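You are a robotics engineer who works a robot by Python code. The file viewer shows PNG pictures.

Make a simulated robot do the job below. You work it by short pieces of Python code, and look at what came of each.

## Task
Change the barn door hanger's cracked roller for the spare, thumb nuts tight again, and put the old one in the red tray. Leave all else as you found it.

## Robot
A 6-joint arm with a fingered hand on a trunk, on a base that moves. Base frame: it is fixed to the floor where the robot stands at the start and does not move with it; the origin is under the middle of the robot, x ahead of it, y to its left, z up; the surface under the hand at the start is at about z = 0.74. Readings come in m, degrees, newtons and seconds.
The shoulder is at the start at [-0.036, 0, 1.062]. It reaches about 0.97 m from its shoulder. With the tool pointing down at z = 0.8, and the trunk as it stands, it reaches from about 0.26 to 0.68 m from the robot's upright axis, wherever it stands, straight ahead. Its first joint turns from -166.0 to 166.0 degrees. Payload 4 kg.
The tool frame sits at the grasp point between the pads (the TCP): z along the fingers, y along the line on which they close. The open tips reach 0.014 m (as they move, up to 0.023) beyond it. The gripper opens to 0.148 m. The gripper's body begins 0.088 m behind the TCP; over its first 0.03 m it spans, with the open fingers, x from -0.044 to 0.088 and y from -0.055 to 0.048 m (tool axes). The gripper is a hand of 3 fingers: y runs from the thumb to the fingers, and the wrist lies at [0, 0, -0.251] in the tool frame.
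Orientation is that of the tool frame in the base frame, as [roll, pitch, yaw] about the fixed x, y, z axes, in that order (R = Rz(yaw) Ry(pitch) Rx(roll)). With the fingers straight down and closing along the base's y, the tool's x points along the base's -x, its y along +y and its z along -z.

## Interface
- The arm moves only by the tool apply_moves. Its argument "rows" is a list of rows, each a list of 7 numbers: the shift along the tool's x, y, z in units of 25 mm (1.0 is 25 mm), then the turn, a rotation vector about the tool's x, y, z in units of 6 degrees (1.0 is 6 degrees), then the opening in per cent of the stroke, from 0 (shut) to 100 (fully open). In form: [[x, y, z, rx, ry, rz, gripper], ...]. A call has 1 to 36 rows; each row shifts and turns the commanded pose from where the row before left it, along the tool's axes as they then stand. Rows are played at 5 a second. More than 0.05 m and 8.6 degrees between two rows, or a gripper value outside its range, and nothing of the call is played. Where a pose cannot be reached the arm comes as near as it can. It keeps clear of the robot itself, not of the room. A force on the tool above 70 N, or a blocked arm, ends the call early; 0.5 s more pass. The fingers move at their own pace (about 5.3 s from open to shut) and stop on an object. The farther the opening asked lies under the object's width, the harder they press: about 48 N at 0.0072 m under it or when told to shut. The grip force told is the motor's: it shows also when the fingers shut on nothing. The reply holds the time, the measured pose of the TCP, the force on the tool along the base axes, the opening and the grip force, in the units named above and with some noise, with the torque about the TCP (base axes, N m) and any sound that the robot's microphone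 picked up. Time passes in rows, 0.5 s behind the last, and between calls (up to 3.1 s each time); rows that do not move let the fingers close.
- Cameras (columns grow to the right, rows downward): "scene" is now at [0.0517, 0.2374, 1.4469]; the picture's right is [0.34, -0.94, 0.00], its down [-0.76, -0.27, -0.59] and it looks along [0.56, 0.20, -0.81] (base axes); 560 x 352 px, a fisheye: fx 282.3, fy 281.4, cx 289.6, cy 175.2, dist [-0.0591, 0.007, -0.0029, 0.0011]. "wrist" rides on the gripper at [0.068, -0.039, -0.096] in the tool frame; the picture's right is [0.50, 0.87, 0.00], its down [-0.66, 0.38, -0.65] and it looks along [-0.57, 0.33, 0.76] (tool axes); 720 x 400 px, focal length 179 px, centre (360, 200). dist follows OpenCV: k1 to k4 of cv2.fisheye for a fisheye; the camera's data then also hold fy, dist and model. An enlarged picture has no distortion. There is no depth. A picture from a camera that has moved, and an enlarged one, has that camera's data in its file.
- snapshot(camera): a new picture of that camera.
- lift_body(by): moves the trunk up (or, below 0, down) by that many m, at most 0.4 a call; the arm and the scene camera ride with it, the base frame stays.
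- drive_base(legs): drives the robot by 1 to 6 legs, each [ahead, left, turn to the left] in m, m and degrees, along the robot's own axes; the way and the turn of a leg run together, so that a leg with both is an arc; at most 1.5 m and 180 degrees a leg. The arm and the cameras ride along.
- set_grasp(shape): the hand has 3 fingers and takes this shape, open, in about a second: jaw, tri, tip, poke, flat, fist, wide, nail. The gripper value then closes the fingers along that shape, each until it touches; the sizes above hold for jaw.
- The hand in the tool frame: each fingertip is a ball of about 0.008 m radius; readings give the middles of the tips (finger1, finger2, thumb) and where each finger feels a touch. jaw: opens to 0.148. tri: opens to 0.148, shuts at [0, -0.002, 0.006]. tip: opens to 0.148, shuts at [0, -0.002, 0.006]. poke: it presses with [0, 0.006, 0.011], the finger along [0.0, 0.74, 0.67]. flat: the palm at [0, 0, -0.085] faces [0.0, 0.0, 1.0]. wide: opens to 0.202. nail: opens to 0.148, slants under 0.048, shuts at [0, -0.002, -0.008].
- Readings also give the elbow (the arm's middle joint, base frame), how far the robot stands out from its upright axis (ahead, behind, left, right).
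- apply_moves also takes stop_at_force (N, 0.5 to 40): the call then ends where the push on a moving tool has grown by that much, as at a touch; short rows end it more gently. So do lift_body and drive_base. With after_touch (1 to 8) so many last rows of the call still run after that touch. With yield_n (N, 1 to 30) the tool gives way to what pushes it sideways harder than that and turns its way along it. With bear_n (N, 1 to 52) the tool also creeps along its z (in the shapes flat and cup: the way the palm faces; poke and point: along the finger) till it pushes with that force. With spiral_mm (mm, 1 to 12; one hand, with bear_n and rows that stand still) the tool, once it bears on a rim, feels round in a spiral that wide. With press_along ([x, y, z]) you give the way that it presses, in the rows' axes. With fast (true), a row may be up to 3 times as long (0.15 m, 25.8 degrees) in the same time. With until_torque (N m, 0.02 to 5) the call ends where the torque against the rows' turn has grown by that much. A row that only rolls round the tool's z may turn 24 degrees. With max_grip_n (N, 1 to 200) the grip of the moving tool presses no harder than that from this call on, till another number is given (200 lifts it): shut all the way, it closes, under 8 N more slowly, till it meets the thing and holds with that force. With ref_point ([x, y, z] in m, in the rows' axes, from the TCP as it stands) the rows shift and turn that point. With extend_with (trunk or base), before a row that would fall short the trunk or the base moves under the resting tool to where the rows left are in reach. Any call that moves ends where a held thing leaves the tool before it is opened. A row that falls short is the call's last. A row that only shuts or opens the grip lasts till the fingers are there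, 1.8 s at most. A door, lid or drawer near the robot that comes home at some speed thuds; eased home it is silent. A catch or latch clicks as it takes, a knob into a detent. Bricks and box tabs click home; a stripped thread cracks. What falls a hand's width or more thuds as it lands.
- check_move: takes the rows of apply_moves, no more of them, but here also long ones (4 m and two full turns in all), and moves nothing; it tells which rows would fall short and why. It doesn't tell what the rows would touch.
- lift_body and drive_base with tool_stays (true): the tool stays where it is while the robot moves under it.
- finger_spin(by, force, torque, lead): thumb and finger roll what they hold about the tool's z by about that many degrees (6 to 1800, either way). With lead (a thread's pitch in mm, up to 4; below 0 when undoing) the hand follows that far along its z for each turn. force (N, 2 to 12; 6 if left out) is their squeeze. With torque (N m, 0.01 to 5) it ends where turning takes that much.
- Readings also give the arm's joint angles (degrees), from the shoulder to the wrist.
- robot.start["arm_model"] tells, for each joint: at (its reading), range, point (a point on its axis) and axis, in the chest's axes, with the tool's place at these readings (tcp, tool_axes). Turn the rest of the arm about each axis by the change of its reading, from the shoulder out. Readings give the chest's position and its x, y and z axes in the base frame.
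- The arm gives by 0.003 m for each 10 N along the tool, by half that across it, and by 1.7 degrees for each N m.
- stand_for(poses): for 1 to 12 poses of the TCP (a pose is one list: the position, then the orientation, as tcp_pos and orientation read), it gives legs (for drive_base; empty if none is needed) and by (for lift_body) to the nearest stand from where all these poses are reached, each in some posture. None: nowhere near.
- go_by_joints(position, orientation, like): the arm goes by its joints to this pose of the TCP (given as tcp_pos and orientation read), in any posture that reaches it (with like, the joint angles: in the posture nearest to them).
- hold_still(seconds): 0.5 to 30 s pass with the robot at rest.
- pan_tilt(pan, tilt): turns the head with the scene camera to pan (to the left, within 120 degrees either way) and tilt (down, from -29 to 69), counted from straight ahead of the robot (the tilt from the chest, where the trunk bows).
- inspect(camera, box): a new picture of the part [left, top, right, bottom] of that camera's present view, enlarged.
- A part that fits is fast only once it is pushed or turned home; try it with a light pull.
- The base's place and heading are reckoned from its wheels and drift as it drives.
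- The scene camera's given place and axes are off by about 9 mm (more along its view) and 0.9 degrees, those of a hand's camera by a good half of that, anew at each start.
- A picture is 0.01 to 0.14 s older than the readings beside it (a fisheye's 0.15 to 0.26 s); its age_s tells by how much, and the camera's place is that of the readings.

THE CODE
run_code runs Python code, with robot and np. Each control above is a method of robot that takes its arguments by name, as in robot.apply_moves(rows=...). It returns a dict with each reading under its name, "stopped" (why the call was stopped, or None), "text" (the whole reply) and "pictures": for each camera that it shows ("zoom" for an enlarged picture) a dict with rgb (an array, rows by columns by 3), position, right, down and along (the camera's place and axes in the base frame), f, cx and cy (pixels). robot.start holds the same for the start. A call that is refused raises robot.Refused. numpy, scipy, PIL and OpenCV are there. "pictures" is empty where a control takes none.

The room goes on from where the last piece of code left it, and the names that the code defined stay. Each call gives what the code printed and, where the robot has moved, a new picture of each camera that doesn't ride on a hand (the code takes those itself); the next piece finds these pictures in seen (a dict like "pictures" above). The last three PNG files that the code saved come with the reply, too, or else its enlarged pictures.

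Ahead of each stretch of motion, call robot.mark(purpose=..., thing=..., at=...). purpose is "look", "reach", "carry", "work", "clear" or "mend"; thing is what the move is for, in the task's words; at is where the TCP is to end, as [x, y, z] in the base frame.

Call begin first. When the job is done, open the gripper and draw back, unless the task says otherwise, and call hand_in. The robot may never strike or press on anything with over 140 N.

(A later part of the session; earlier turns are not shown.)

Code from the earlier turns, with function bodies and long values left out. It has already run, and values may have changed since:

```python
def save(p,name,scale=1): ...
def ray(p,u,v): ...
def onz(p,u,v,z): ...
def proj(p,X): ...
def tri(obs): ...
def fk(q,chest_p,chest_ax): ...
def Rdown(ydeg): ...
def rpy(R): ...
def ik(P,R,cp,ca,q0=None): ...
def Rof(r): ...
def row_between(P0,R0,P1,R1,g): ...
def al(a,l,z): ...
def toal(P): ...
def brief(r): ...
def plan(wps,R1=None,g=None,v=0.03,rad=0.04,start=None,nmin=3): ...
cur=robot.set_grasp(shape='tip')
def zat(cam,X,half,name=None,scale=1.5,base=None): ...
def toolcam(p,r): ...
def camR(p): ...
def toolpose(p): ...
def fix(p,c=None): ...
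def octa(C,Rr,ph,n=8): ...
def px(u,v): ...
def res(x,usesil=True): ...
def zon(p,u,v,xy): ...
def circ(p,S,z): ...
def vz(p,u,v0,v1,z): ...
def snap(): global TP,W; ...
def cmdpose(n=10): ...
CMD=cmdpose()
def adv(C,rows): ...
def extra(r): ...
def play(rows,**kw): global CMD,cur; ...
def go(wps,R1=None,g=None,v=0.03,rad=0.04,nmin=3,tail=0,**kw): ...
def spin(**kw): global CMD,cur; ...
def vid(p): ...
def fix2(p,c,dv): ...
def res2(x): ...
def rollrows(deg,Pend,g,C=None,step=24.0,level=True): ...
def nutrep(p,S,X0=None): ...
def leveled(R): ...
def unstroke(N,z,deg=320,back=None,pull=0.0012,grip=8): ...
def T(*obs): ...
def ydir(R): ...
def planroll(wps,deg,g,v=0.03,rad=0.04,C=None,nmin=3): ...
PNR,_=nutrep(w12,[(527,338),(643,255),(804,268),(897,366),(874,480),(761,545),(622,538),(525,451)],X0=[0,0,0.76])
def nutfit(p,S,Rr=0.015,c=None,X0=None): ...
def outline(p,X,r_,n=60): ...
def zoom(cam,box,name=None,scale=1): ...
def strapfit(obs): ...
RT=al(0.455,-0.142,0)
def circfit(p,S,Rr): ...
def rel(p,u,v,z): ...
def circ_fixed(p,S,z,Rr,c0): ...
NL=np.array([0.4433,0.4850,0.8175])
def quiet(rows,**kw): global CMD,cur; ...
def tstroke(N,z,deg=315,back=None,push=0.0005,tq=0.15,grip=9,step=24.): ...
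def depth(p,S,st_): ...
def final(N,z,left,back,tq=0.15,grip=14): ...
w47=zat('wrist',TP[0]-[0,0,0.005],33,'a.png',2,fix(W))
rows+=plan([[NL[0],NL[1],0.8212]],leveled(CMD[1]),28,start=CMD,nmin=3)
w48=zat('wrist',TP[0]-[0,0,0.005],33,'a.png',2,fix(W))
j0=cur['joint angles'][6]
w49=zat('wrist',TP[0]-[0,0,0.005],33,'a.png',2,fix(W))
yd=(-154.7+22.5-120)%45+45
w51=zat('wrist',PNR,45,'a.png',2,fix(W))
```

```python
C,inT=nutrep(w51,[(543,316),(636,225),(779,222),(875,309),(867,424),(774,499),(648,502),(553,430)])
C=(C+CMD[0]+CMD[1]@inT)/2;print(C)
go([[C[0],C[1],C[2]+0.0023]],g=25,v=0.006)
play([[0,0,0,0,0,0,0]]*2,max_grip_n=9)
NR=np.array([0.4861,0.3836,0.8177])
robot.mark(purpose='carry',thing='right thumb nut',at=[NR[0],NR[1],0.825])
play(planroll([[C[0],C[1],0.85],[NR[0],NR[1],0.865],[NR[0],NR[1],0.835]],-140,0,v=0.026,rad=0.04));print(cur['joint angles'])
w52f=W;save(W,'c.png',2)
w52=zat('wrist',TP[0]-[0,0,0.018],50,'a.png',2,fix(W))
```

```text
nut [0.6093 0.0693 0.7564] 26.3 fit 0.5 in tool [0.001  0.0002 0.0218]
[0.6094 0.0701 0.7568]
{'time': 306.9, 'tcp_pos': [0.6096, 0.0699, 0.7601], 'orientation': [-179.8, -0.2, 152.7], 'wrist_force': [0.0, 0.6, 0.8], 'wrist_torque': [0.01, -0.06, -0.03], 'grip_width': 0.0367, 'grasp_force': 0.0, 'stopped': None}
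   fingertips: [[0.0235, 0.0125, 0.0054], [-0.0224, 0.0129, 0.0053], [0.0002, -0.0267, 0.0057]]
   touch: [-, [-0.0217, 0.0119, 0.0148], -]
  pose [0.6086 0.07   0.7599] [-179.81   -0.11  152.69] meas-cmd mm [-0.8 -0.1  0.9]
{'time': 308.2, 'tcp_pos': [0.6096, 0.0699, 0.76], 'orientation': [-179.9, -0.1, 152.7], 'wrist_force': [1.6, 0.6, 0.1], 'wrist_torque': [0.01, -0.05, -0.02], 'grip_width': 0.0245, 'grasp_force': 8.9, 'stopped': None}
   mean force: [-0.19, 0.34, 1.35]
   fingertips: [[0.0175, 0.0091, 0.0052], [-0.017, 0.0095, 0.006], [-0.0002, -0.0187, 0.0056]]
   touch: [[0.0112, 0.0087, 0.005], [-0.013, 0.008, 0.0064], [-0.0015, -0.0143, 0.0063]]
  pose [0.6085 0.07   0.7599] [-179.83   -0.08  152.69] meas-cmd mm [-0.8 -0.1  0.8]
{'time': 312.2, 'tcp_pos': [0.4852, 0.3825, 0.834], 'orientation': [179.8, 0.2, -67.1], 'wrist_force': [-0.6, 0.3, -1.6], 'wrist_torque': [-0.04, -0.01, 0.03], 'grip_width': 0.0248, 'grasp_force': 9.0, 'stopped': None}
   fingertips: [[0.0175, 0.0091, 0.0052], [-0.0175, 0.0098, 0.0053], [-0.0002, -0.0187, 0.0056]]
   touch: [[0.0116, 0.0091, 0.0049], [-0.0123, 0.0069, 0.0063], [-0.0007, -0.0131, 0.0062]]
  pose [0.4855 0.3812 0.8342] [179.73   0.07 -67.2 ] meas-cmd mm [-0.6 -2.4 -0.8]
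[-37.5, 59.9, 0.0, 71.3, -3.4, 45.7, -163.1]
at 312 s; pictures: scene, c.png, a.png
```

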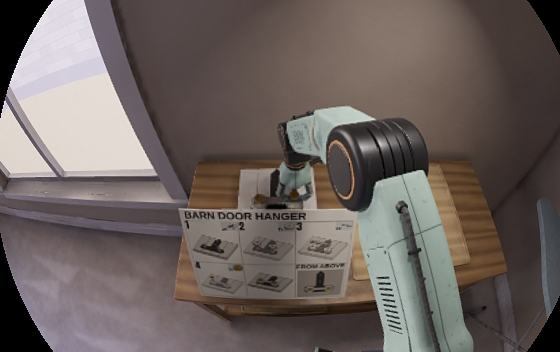

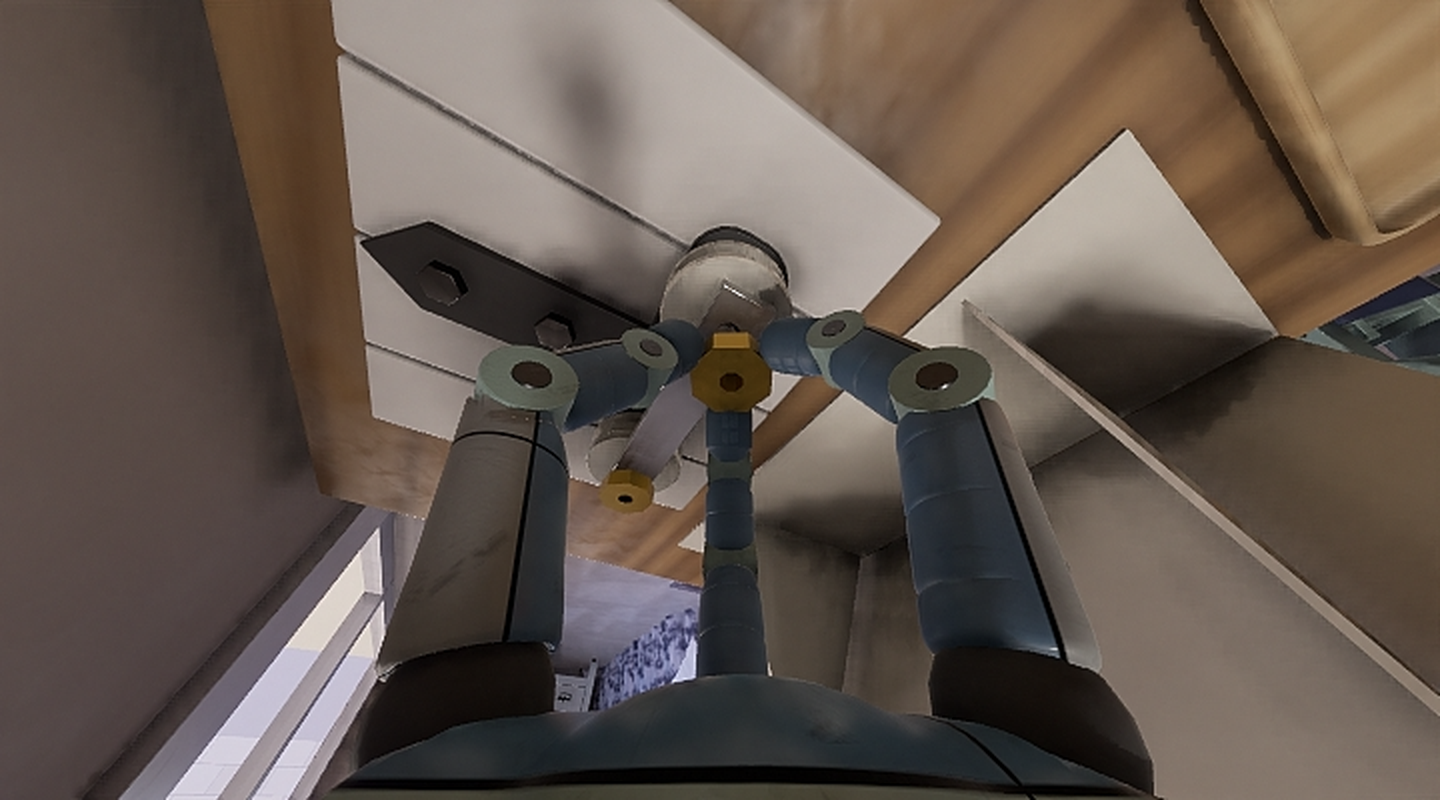

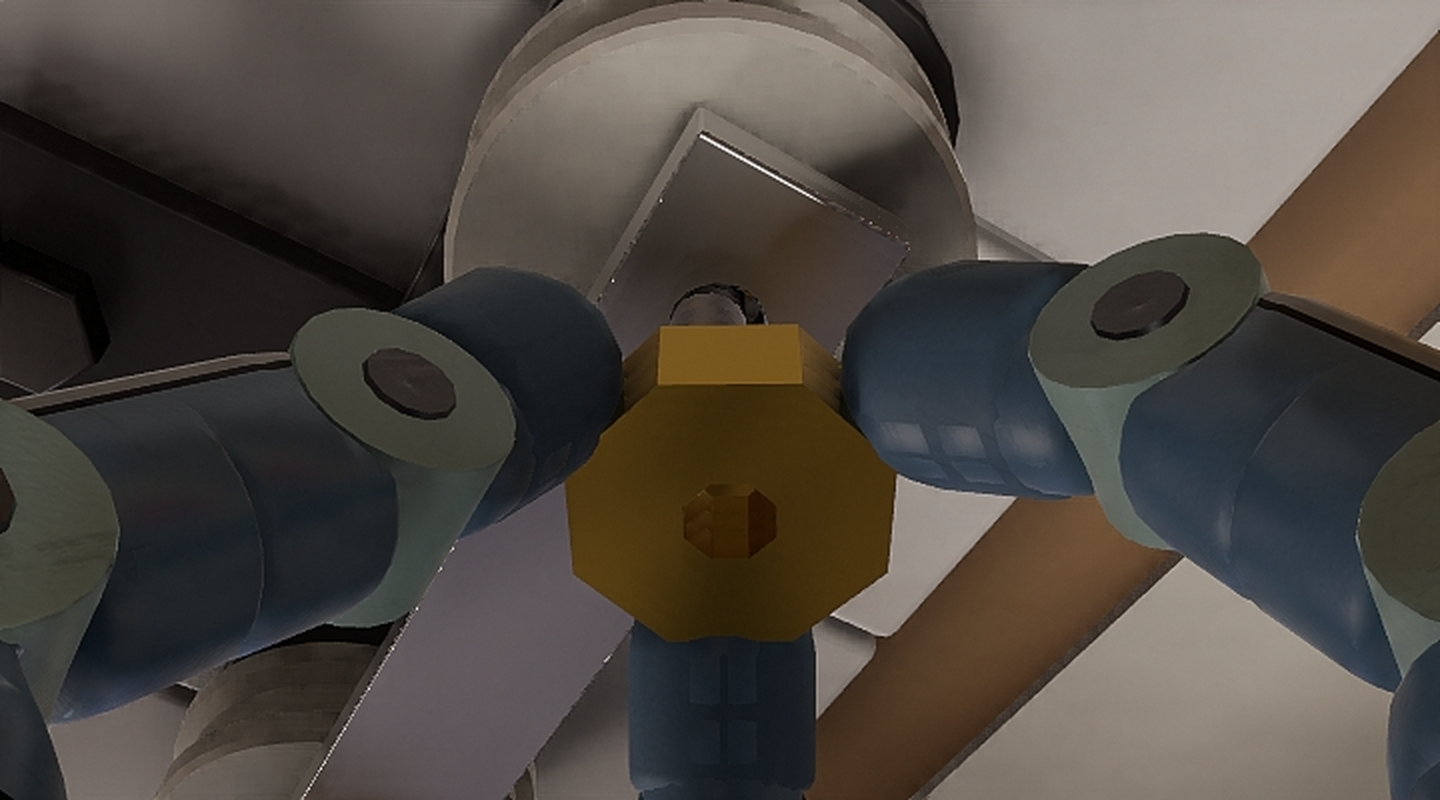

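```python
C,inT=nutrep(w52,[None,(657,385),(802,384),None,(888,571),(793,641),(668,642),(574,573)])
Cr,_=circfit(w52,[(443,260),(455,185),(500,105),(580,45),(650,21),(712,15),(790,25),(870,65),(935,125),(968,195),(977,250)],0.028)
dz=Cr[2]-0.7955;q=fix(w52)
sb=circ_fixed(q,[(671,320),(683,301),(708,292),(733,301),(746,320)],0.803+dz,0.004,NR);print(sb)
print(circ_fixed(q,[(668,318),(685,293),(718,283),(752,295),(768,320)],0.803+dz,0.005,NR)[0])
```

```text
nut [0.4842 0.3815 0.8331] 31.0 fit 1.1 in tool [-0.0007  0.0011  0.0011]
circle [0.486 0.382 0.794] 9e-05 in tool [-0.0005 -0.001   0.0401]
(array([0.4855, 0.3826]), array([-0.0001, -0.    ,  0.0001, -0.0001, -0.0001]))
[0.485  0.3817]
at 312 s; pictures: none, as the robot has not moved
```

```python
Pn=CMD[0]+[0.0013,0.0008,0]
go([Pn-[0,0,0.003],[Pn[0],Pn[1],0.820]],v=0.0016,rad=0.001,stop_at_force=3)
w53=zat('wrist',TP[0]-[0,0,0.005],45,'a.png',2,fix(W))
s53=zoom('scene',[265,175,315,220],'c.png',2)
```

```text
{'time': 314.5, 'tcp_pos': [0.4866, 0.3838, 0.8253], 'orientation': [179.8, 0.1, -67.3], 'wrist_force': [0.2, -0.1, 0.1], 'wrist_torque': [-0.02, -0.01, 0.0], 'grip_width': 0.0248, 'grasp_force': 8.0, 'stopped': "stopped in row 9: the force on the tool changed by as much as was asked; the commanded pose now lies on the row's line, as far along as the tool got"}
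   fingertips: [[0.0183, 0.0099, 0.0062], [-0.0175, 0.0098, 0.0053], [-0.0002, -0.0187, 0.0056]]
   touch: [[0.0117, 0.0089, 0.0057], [-0.0119, 0.0075, 0.0047], [-0.0013, -0.0146, 0.0061]]
   stopped in row 9: the force on the tool changed by as much as was asked; the commanded pose now lies on the row's line, as far along as the tool got
cmd [0.4872 0.3844 0.8242] [179.98   0.02 -67.05] tips [ 0.0179  0.01    0.0061 -0.017   0.0099  0.005  -0.     -0.019   0.0061] rms 0.00024
  pose [0.4877 0.3824 0.8236] [179.78   0.11 -67.14] meas-cmd mm [ 0.5 -2.  -0.6]
at 314 s; pictures: scene, a.png, c.png
```

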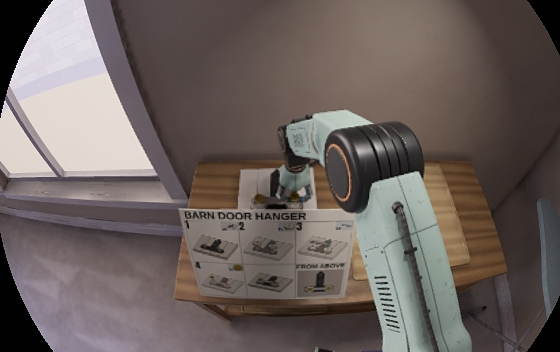

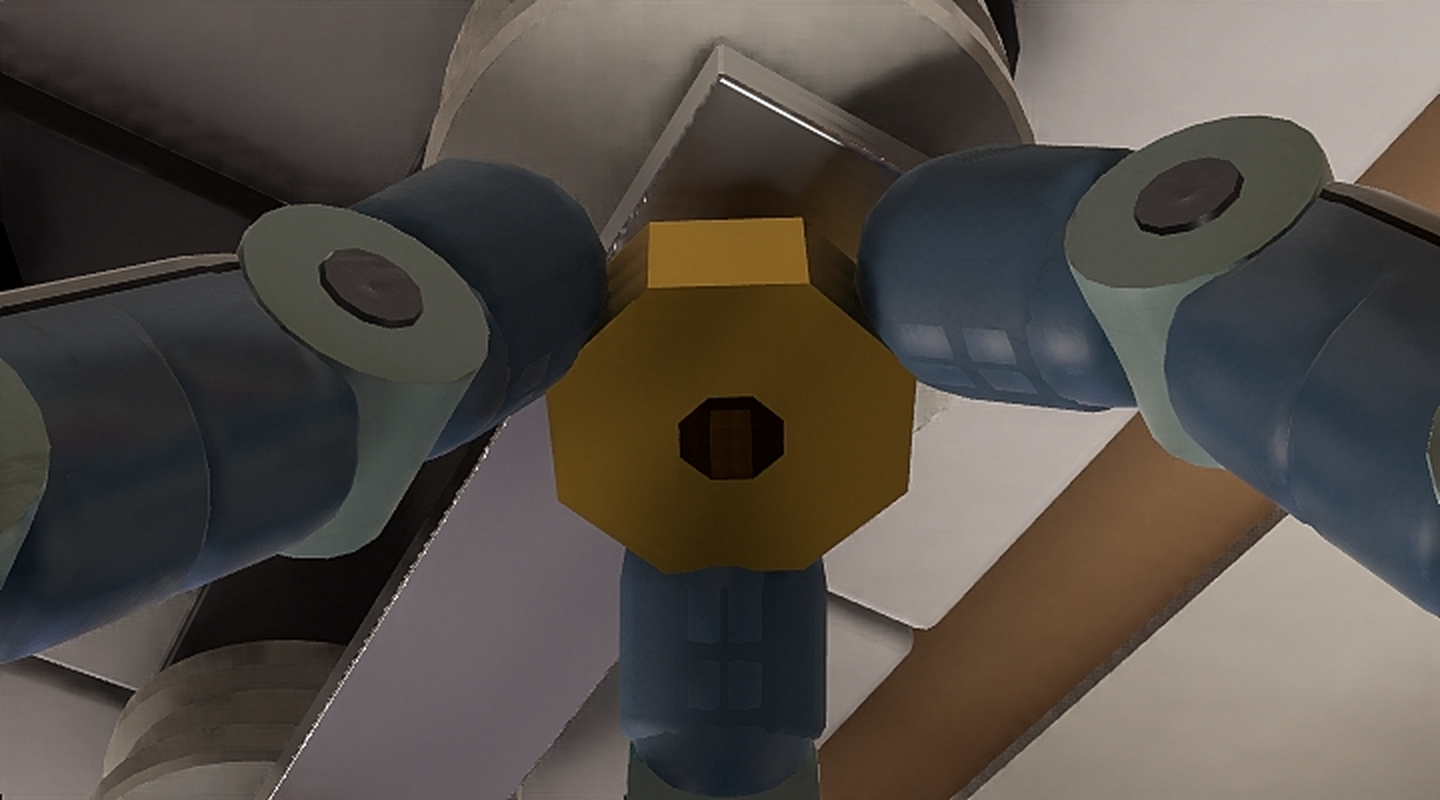

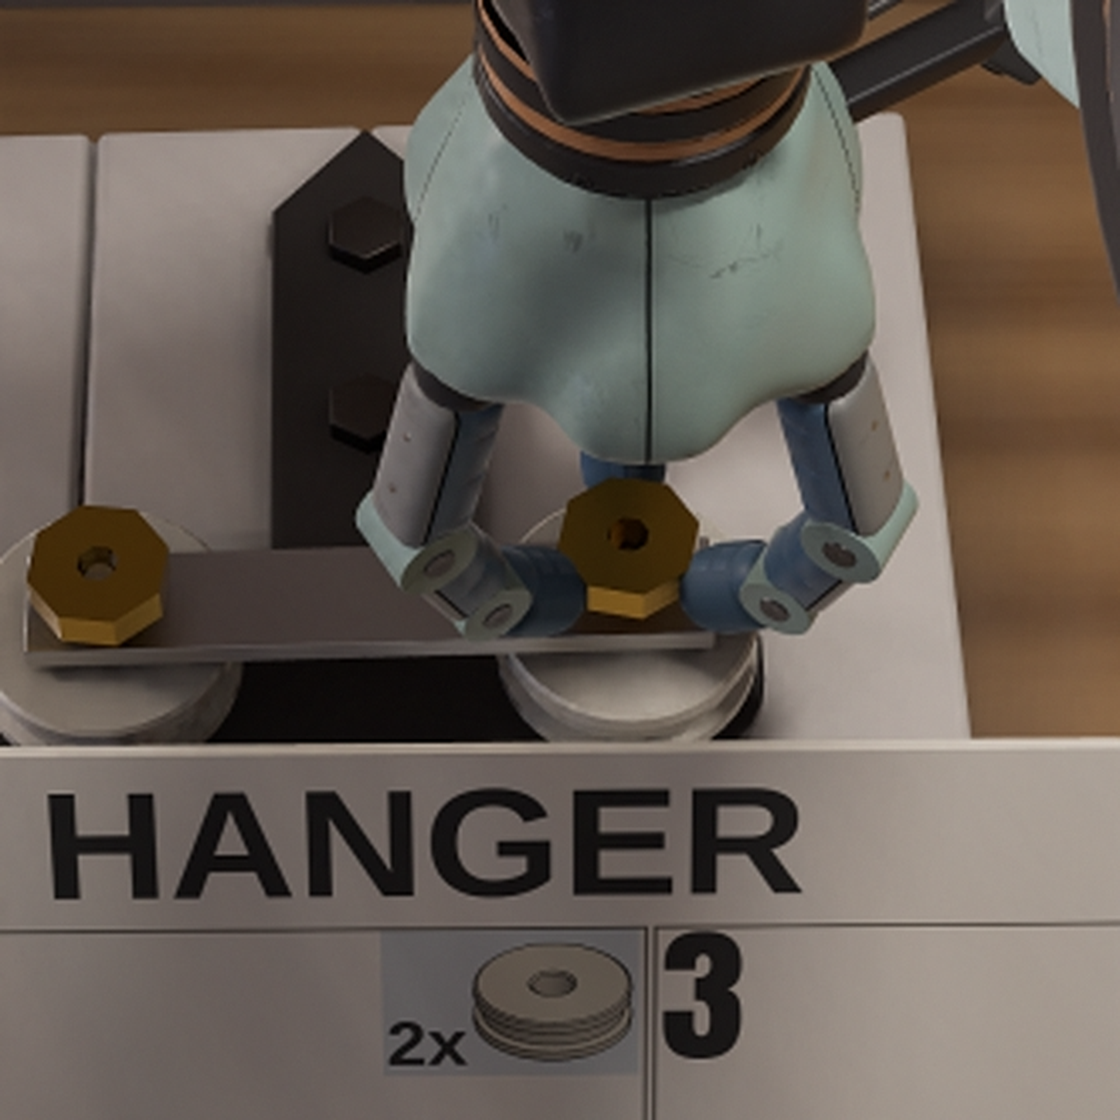

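```python
nutrep(w53,[None,(647,287),(810,284),None,(909,490),(804,570),(668,574),(559,499)])
NR=np.array([0.4863,0.3839,0.8177])
robot.mark(purpose='work',thing='right thumb nut',at=[NR[0],NR[1],0.821])
rows=[row_between(CMD[0],CMD[1],CMD[0]-[0,0,0.001],leveled(CMD[1]),0)]
rows+=rollrows(315,[NR[0],NR[1],CMD[0][2]-0.0019],0,adv(CMD,rows))
play(rows,until_torque=0.15);print(cur['joint angles'])
zc=0.8238
for push in (0.0008,0.0003,0):
    if cur['stopped']: break
    zc=tstroke(NR,zc,back=-315,push=push)
w54=zat('wrist',TP[0]-[0,0,0.005],33,'a.png',2,fix(W))
```

```text
nut [0.4865 0.3822 0.8225] 32.2 fit 1.0 in tool [-0.0003  0.0012  0.0011]
{'time': 318.1, 'tcp_pos': [0.4871, 0.3848, 0.8221], 'orientation': [-179.7, -0.1, -22.2], 'wrist_force': [0.2, 0.9, -1.1], 'wrist_torque': [0.03, 0.01, 0.01], 'grip_width': 0.025, 'grasp_force': 9.0, 'stopped': None}
   fingertips: [[0.0169, 0.0101, 0.0057], [-0.0175, 0.0098, 0.0053], [-0.0002, -0.0187, 0.0056]]
   touch: [[0.0117, 0.0095, 0.0058], [-0.013, 0.0069, 0.0047], [-0.0013, -0.014, 0.0063]]
cmd [0.4861 0.3838 0.8217] [179.99  -0.04 -22.04] tips [ 0.0169  0.01    0.0049 -0.017   0.0101  0.0051 -0.     -0.0191  0.0059] rms 0.00024
  pose [0.4867 0.3835 0.8228] [-179.94   -0.05  -22.25] meas-cmd mm [ 0.6 -0.3  1.1]
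[-37.6, 61.4, 0.0, 70.5, -3.7, 44.8, 152.3]
{'time': 327.1, 'tcp_pos': [0.4861, 0.3843, 0.8221], 'orientation': [179.9, 0.1, -21.9], 'wrist_force': [-0.7, -1.0, 0.7], 'wrist_torque': [-0.01, 0.04, 0.03], 'grip_width': 0.0248, 'grasp_force': 6.5, 'stopped': None}
   fingertips: [[0.0184, 0.0102, 0.0054], [-0.016, 0.0097, 0.0069], [-0.0003, -0.0197, 0.0058]]
   touch: [[0.0122, 0.0093, 0.006], [-0.0123, 0.0069, 0.0061], [-0.0014, -0.0145, 0.0064]]
cmd [0.4859 0.3839 0.8217] [180.     0.04 -22.05] tips [ 0.0179  0.0099  0.0059 -0.0168  0.01    0.006   0.     -0.02    0.0061] rms 0.00025
  pose [0.4865 0.3838 0.8207] [-179.99    0.15  -21.99] meas-cmd mm [ 0.5 -0.1 -1. ]
turned 314.70000000000005
{'time': 336.1, 'tcp_pos': [0.4859, 0.3841, 0.8216], 'orientation': [-179.7, 0.1, -22.1], 'wrist_force': [4.1, -0.7, -0.4], 'wrist_torque': [0.0, -0.03, 0.02], 'grip_width': 0.0247, 'grasp_force': 9.1, 'stopped': None}
   fingertips: [[0.0184, 0.0102, 0.0054], [-0.0169, 0.0106, 0.0046], [0.0007, -0.0199, 0.0063]]
   touch: [[0.0127, 0.0094, 0.0064], [-0.0118, 0.0071, 0.0048], [-0.0007, -0.0137, 0.0055]]
cmd [0.486  0.3838 0.8219] [179.98  -0.04 -22.06] tips [ 0.0179  0.0098  0.0059 -0.017   0.0101  0.005   0.0001 -0.019   0.0061] rms 0.00025
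  pose [0.4869 0.3839 0.8213] [-179.76    0.12  -22.02] meas-cmd mm [ 0.9  0.1 -0.6]
turned 315.0
{'time': 346.1, 'tcp_pos': [0.4872, 0.3831, 0.8185], 'orientation': [-180.0, 0.2, -22.3], 'wrist_force': [0.9, -1.6, 0.1], 'wrist_torque': [0.01, -0.02, 0.03], 'grip_width': 0.0271, 'grasp_force': 8.8, 'stopped': None}
   fingertips: [[0.0175, 0.01, 0.0053], [-0.0178, 0.0098, 0.0052], [0.0004, -0.0188, 0.0047]]
   touch: [[0.0118, 0.0097, 0.0048], [-0.0131, 0.0063, 0.0047], [-0.0012, -0.0137, 0.0053]]
cmd [0.486  0.3838 0.8204] [179.95   0.03 -22.04] tips [ 0.0172  0.01    0.0049 -0.0181  0.0099  0.0049  0.     -0.019   0.005 ] rms 0.00024
  pose [0.4865 0.3835 0.8186] [-179.95    0.23  -22.35] meas-cmd mm [ 0.5 -0.2 -1.7]
turned 315.1
at 346 s; pictures: scene, a.png
```

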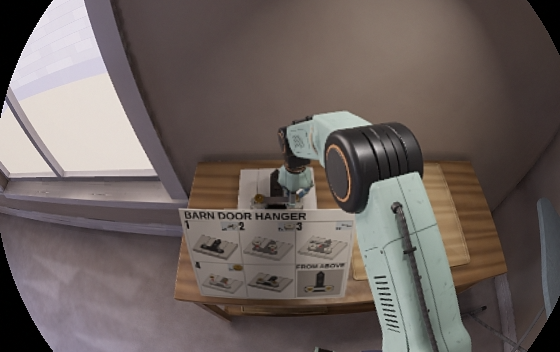

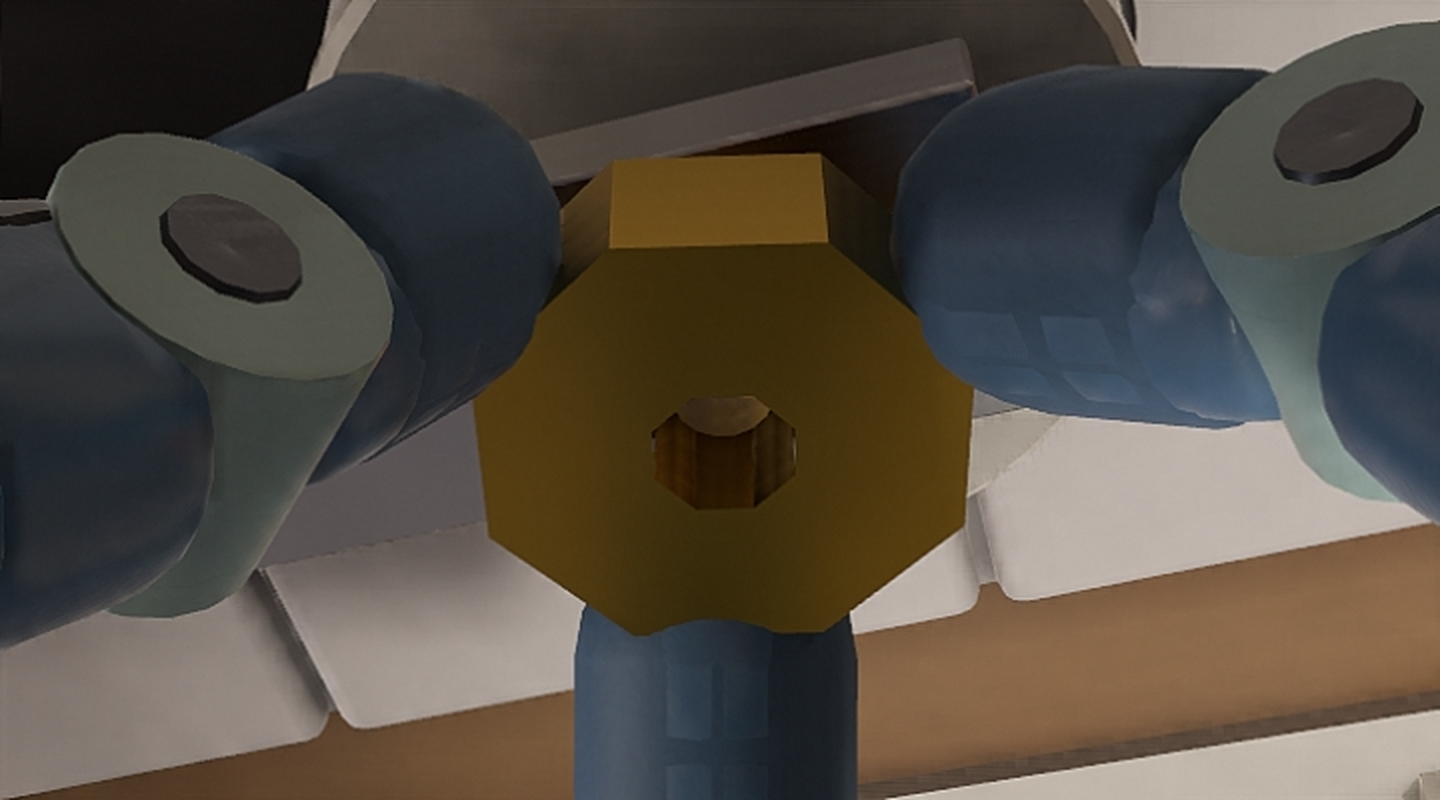

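```python
D=depth(w54,[None,(608,249),(829,242),None,(965,525),(825,632),(637,636),(490,537)],(724,436))
rows=[[0,0,0,0,0,0,25],row_between(CMD[0],CMD[1],CMD[0],leveled(CMD[1]),25)]
rows+=rollrows(-270,[NR[0],NR[1],0.8213],25,adv(CMD,rows))+[[0,0,0,0,0,0,0]]
quiet(rows,max_grip_n=12);j0=cur['joint angles'][6]
rows=rollrows(165,[NR[0],NR[1],0.8209],0);rows+=[[0,0,0,0,0,0.5,0]]*(36-len(rows))
play(rows,until_torque=0.14);print('turned',cur['joint angles'][6]-j0,cur['joint angles'][6])
w55=zat('wrist',TP[0]-[0,0,0.005],33,'a.png',2,fix(W))
```

```text
nut [0.4854 0.3831 0.8173] 32.1 fit 0.5 in tool [-0.0008  0.0008  0.0014]
stud depth mm 5.56
{'time': 360.2, 'tcp_pos': [0.4871, 0.3816, 0.8203], 'orientation': [-180.0, -0.1, 14.3], 'wrist_force': [2.2, 0.7, 0.2], 'wrist_torque': [0.0, 0.02, 0.11], 'grip_width': 0.0268, 'grasp_force': 11.3, 'stopped': 'stopped in row 32: the torque grew by the amount asked; the commanded pose is now the measured one'}
   fingertips: [[0.0162, 0.0095, 0.0055], [-0.0161, 0.0096, 0.005], [0.0005, -0.0197, 0.0051]]
   touch: [[0.0131, 0.0071, 0.0055], [-0.0123, 0.0073, 0.0054], [-0.0015, -0.0152, 0.0047]]
   stopped in row 32: the torque grew by the amount asked; the commanded pose is now the measured one
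cmd [0.4857 0.3834 0.8203] [-179.94   -0.04   14.13] tips [ 0.017   0.0099  0.005  -0.016   0.0099  0.0051 -0.     -0.0201  0.0049] rms 0.00028
  pose [0.4869 0.3829 0.8191] [179.99  -0.07  14.39] meas-cmd mm [ 1.2 -0.5 -1.1]
turned 233.39999999999998 115.8
at 360 s; pictures: scene, a.png
```

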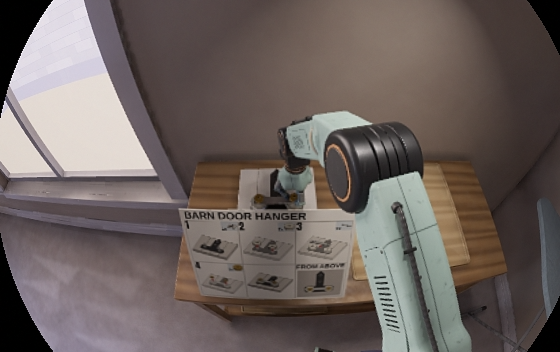

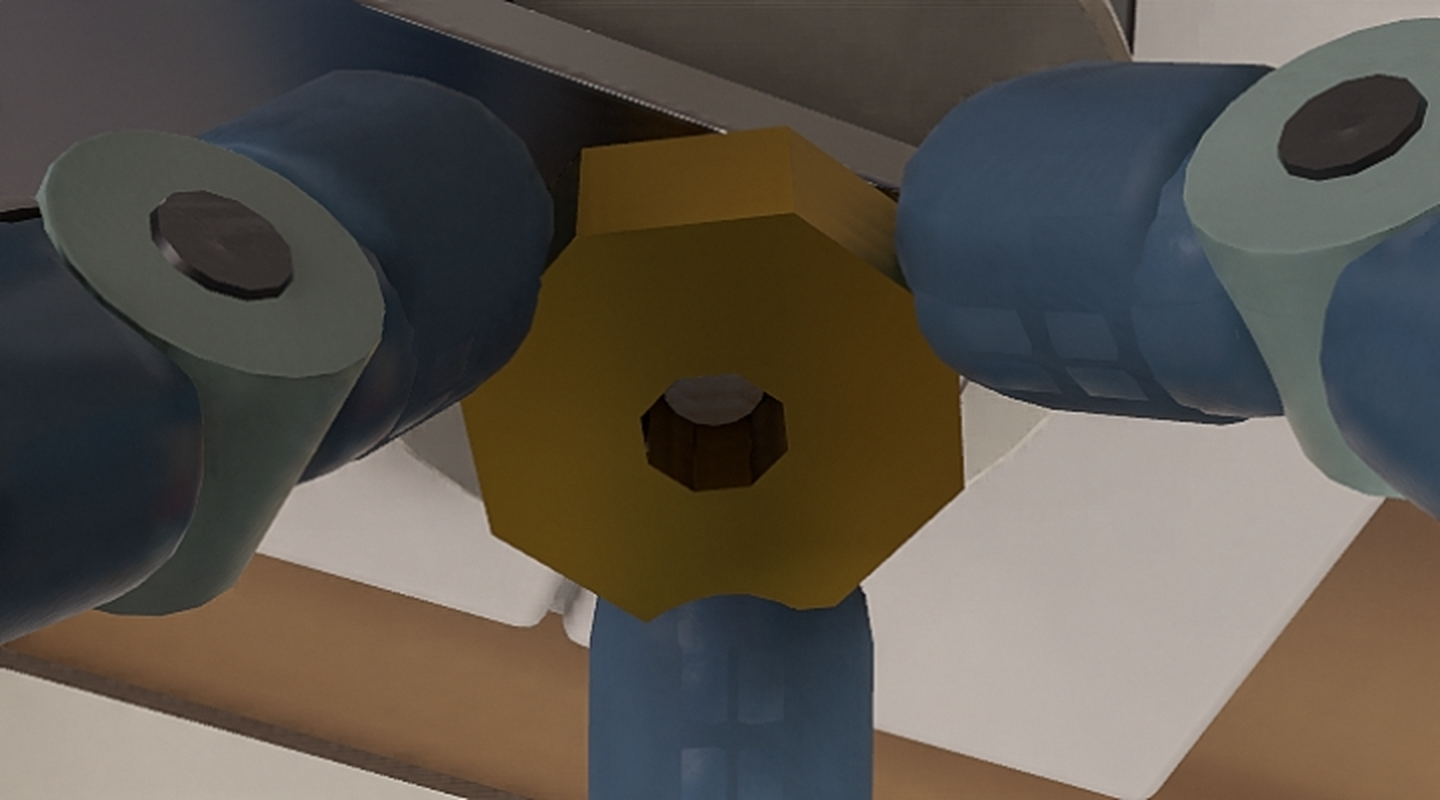

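```python
D=depth(w55,[None,(576,237),(793,212),None,(964,488),(836,608),(646,623),(492,533)],(713,424))
assert D<0.00495
robot.mark(purpose='clear',thing='right thumb nut',at=[NR[0],NR[1],1.0])
play([[0,0,0,0,0,0,30]])
go([[NR[0],NR[1],1.0]],g=60,v=0.022)
save(W,'a.png',2)
zoom('scene',[245,165,305,220],'b.png',2)
zat('wrist',RT+[0,0,0.77],40,'c.png',1.5,fix(W)) if 0<proj(fix(W),RT+[0,0,0.77])[0]<720 else zoom('scene',[160,140,460,320],'c.png',2)
```

```text
nut [0.4865 0.383  0.8171] 28.9 fit 1.1 in tool [-0.0004 -0.0002  0.002 ]
stud depth mm 4.9
{'time': 361.3, 'tcp_pos': [0.4851, 0.3832, 0.8201], 'orientation': [-180.0, -0.1, 14.1], 'wrist_force': [0.0, -0.4, -0.5], 'wrist_torque': [0.01, -0.02, -0.01], 'grip_width': 0.0461, 'grasp_force': 0.0, 'stopped': None}
   mean force: [1.32, -0.16, 0.47]
   fingertips: [[0.0266, 0.0148, 0.006], [-0.026, 0.0139, 0.0061], [0.0002, -0.03, 0.005]]
  pose [0.4841 0.3837 0.8191] [-179.97   -0.05   14.09] meas-cmd mm [-1.6  0.3 -1.1]
{'time': 363.5, 'tcp_pos': [0.4839, 0.3832, 1.0013], 'orientation': [-180.0, -0.1, 14.1], 'wrist_force': [-0.4, 0.9, 0.8], 'wrist_torque': [0.01, 0.02, 0.01], 'grip_width': 0.0881, 'grasp_force': 0.1, 'stopped': None}
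   fingertips: [[0.0444, 0.0256, 0.0068], [-0.0449, 0.0257, 0.0052], [0.0001, -0.0514, 0.0061]]
  pose [0.4861 0.3827 0.9993] [179.97  -0.07  14.13] meas-cmd mm [-0.2 -1.2 -0.7]
at 364 s; pictures: scene, a.png, b.png, c.png
```

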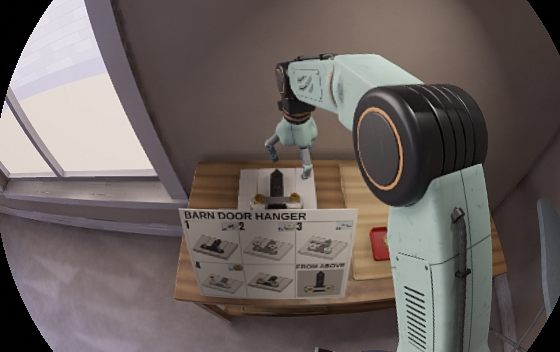

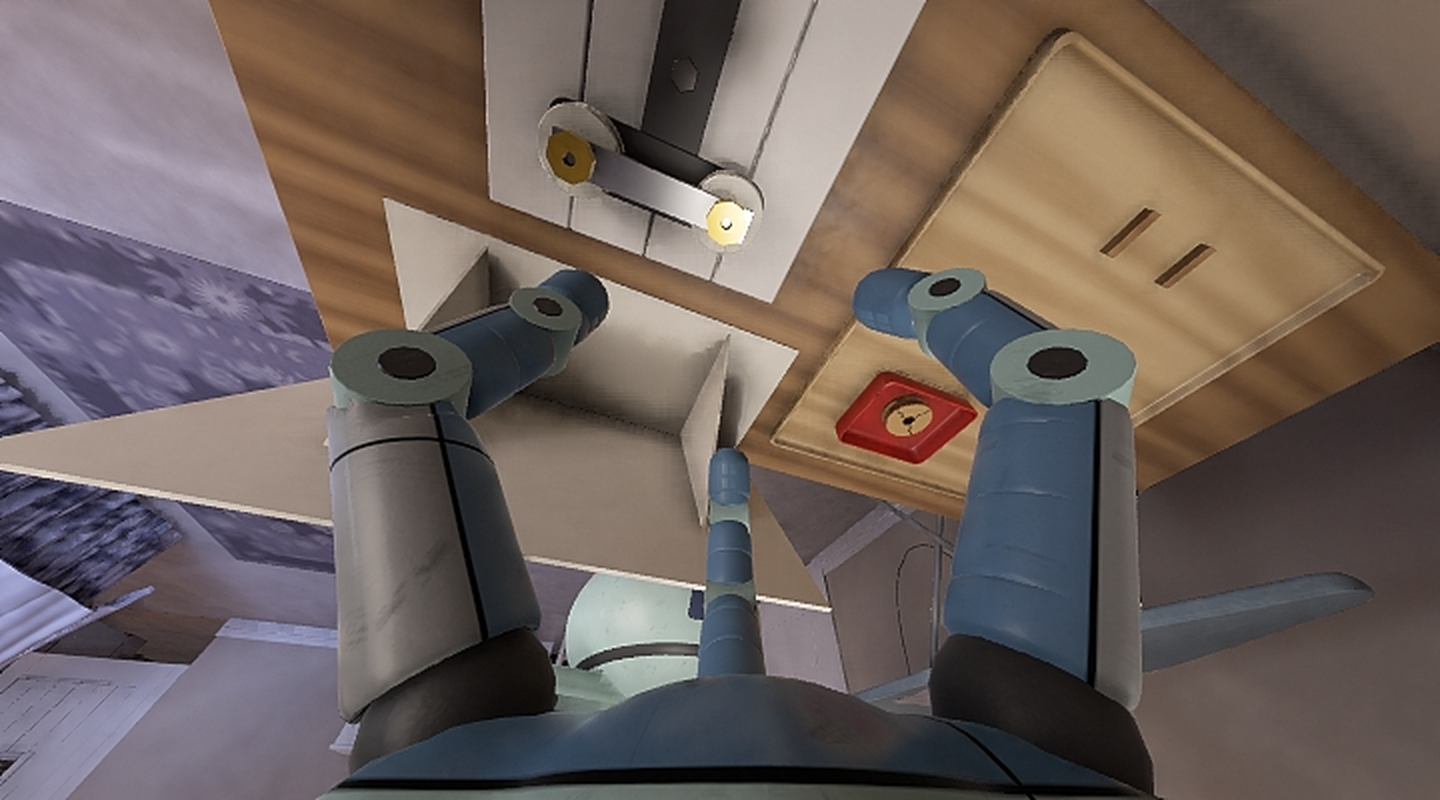

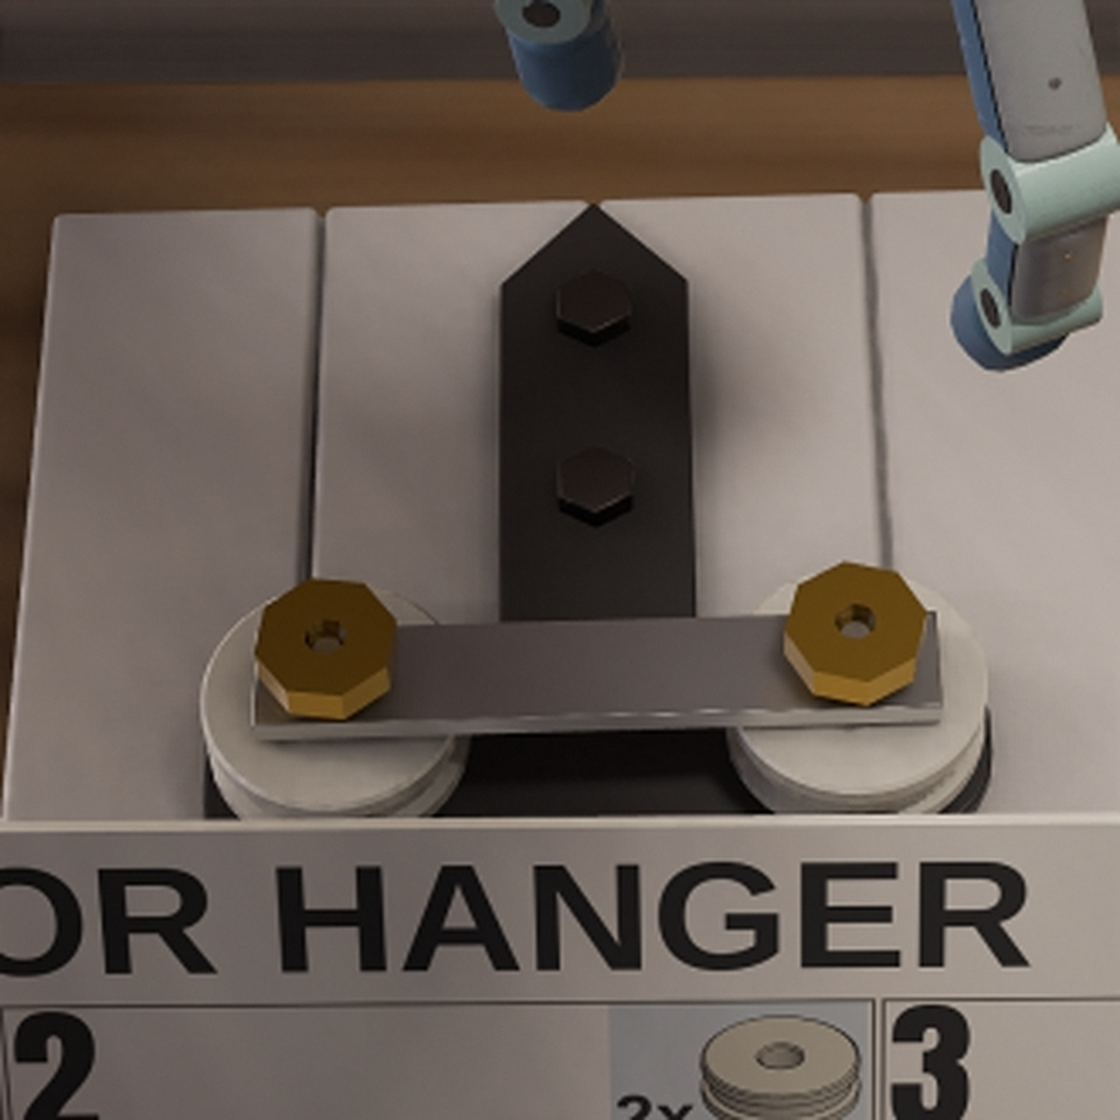

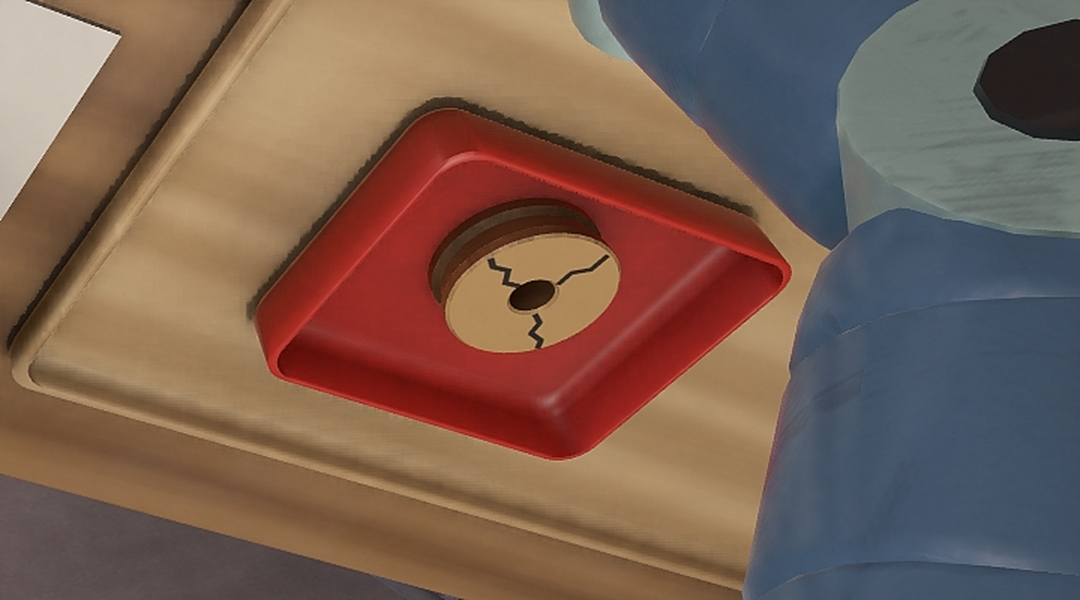

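Request:
hand_in()

```text
Handed in.
```

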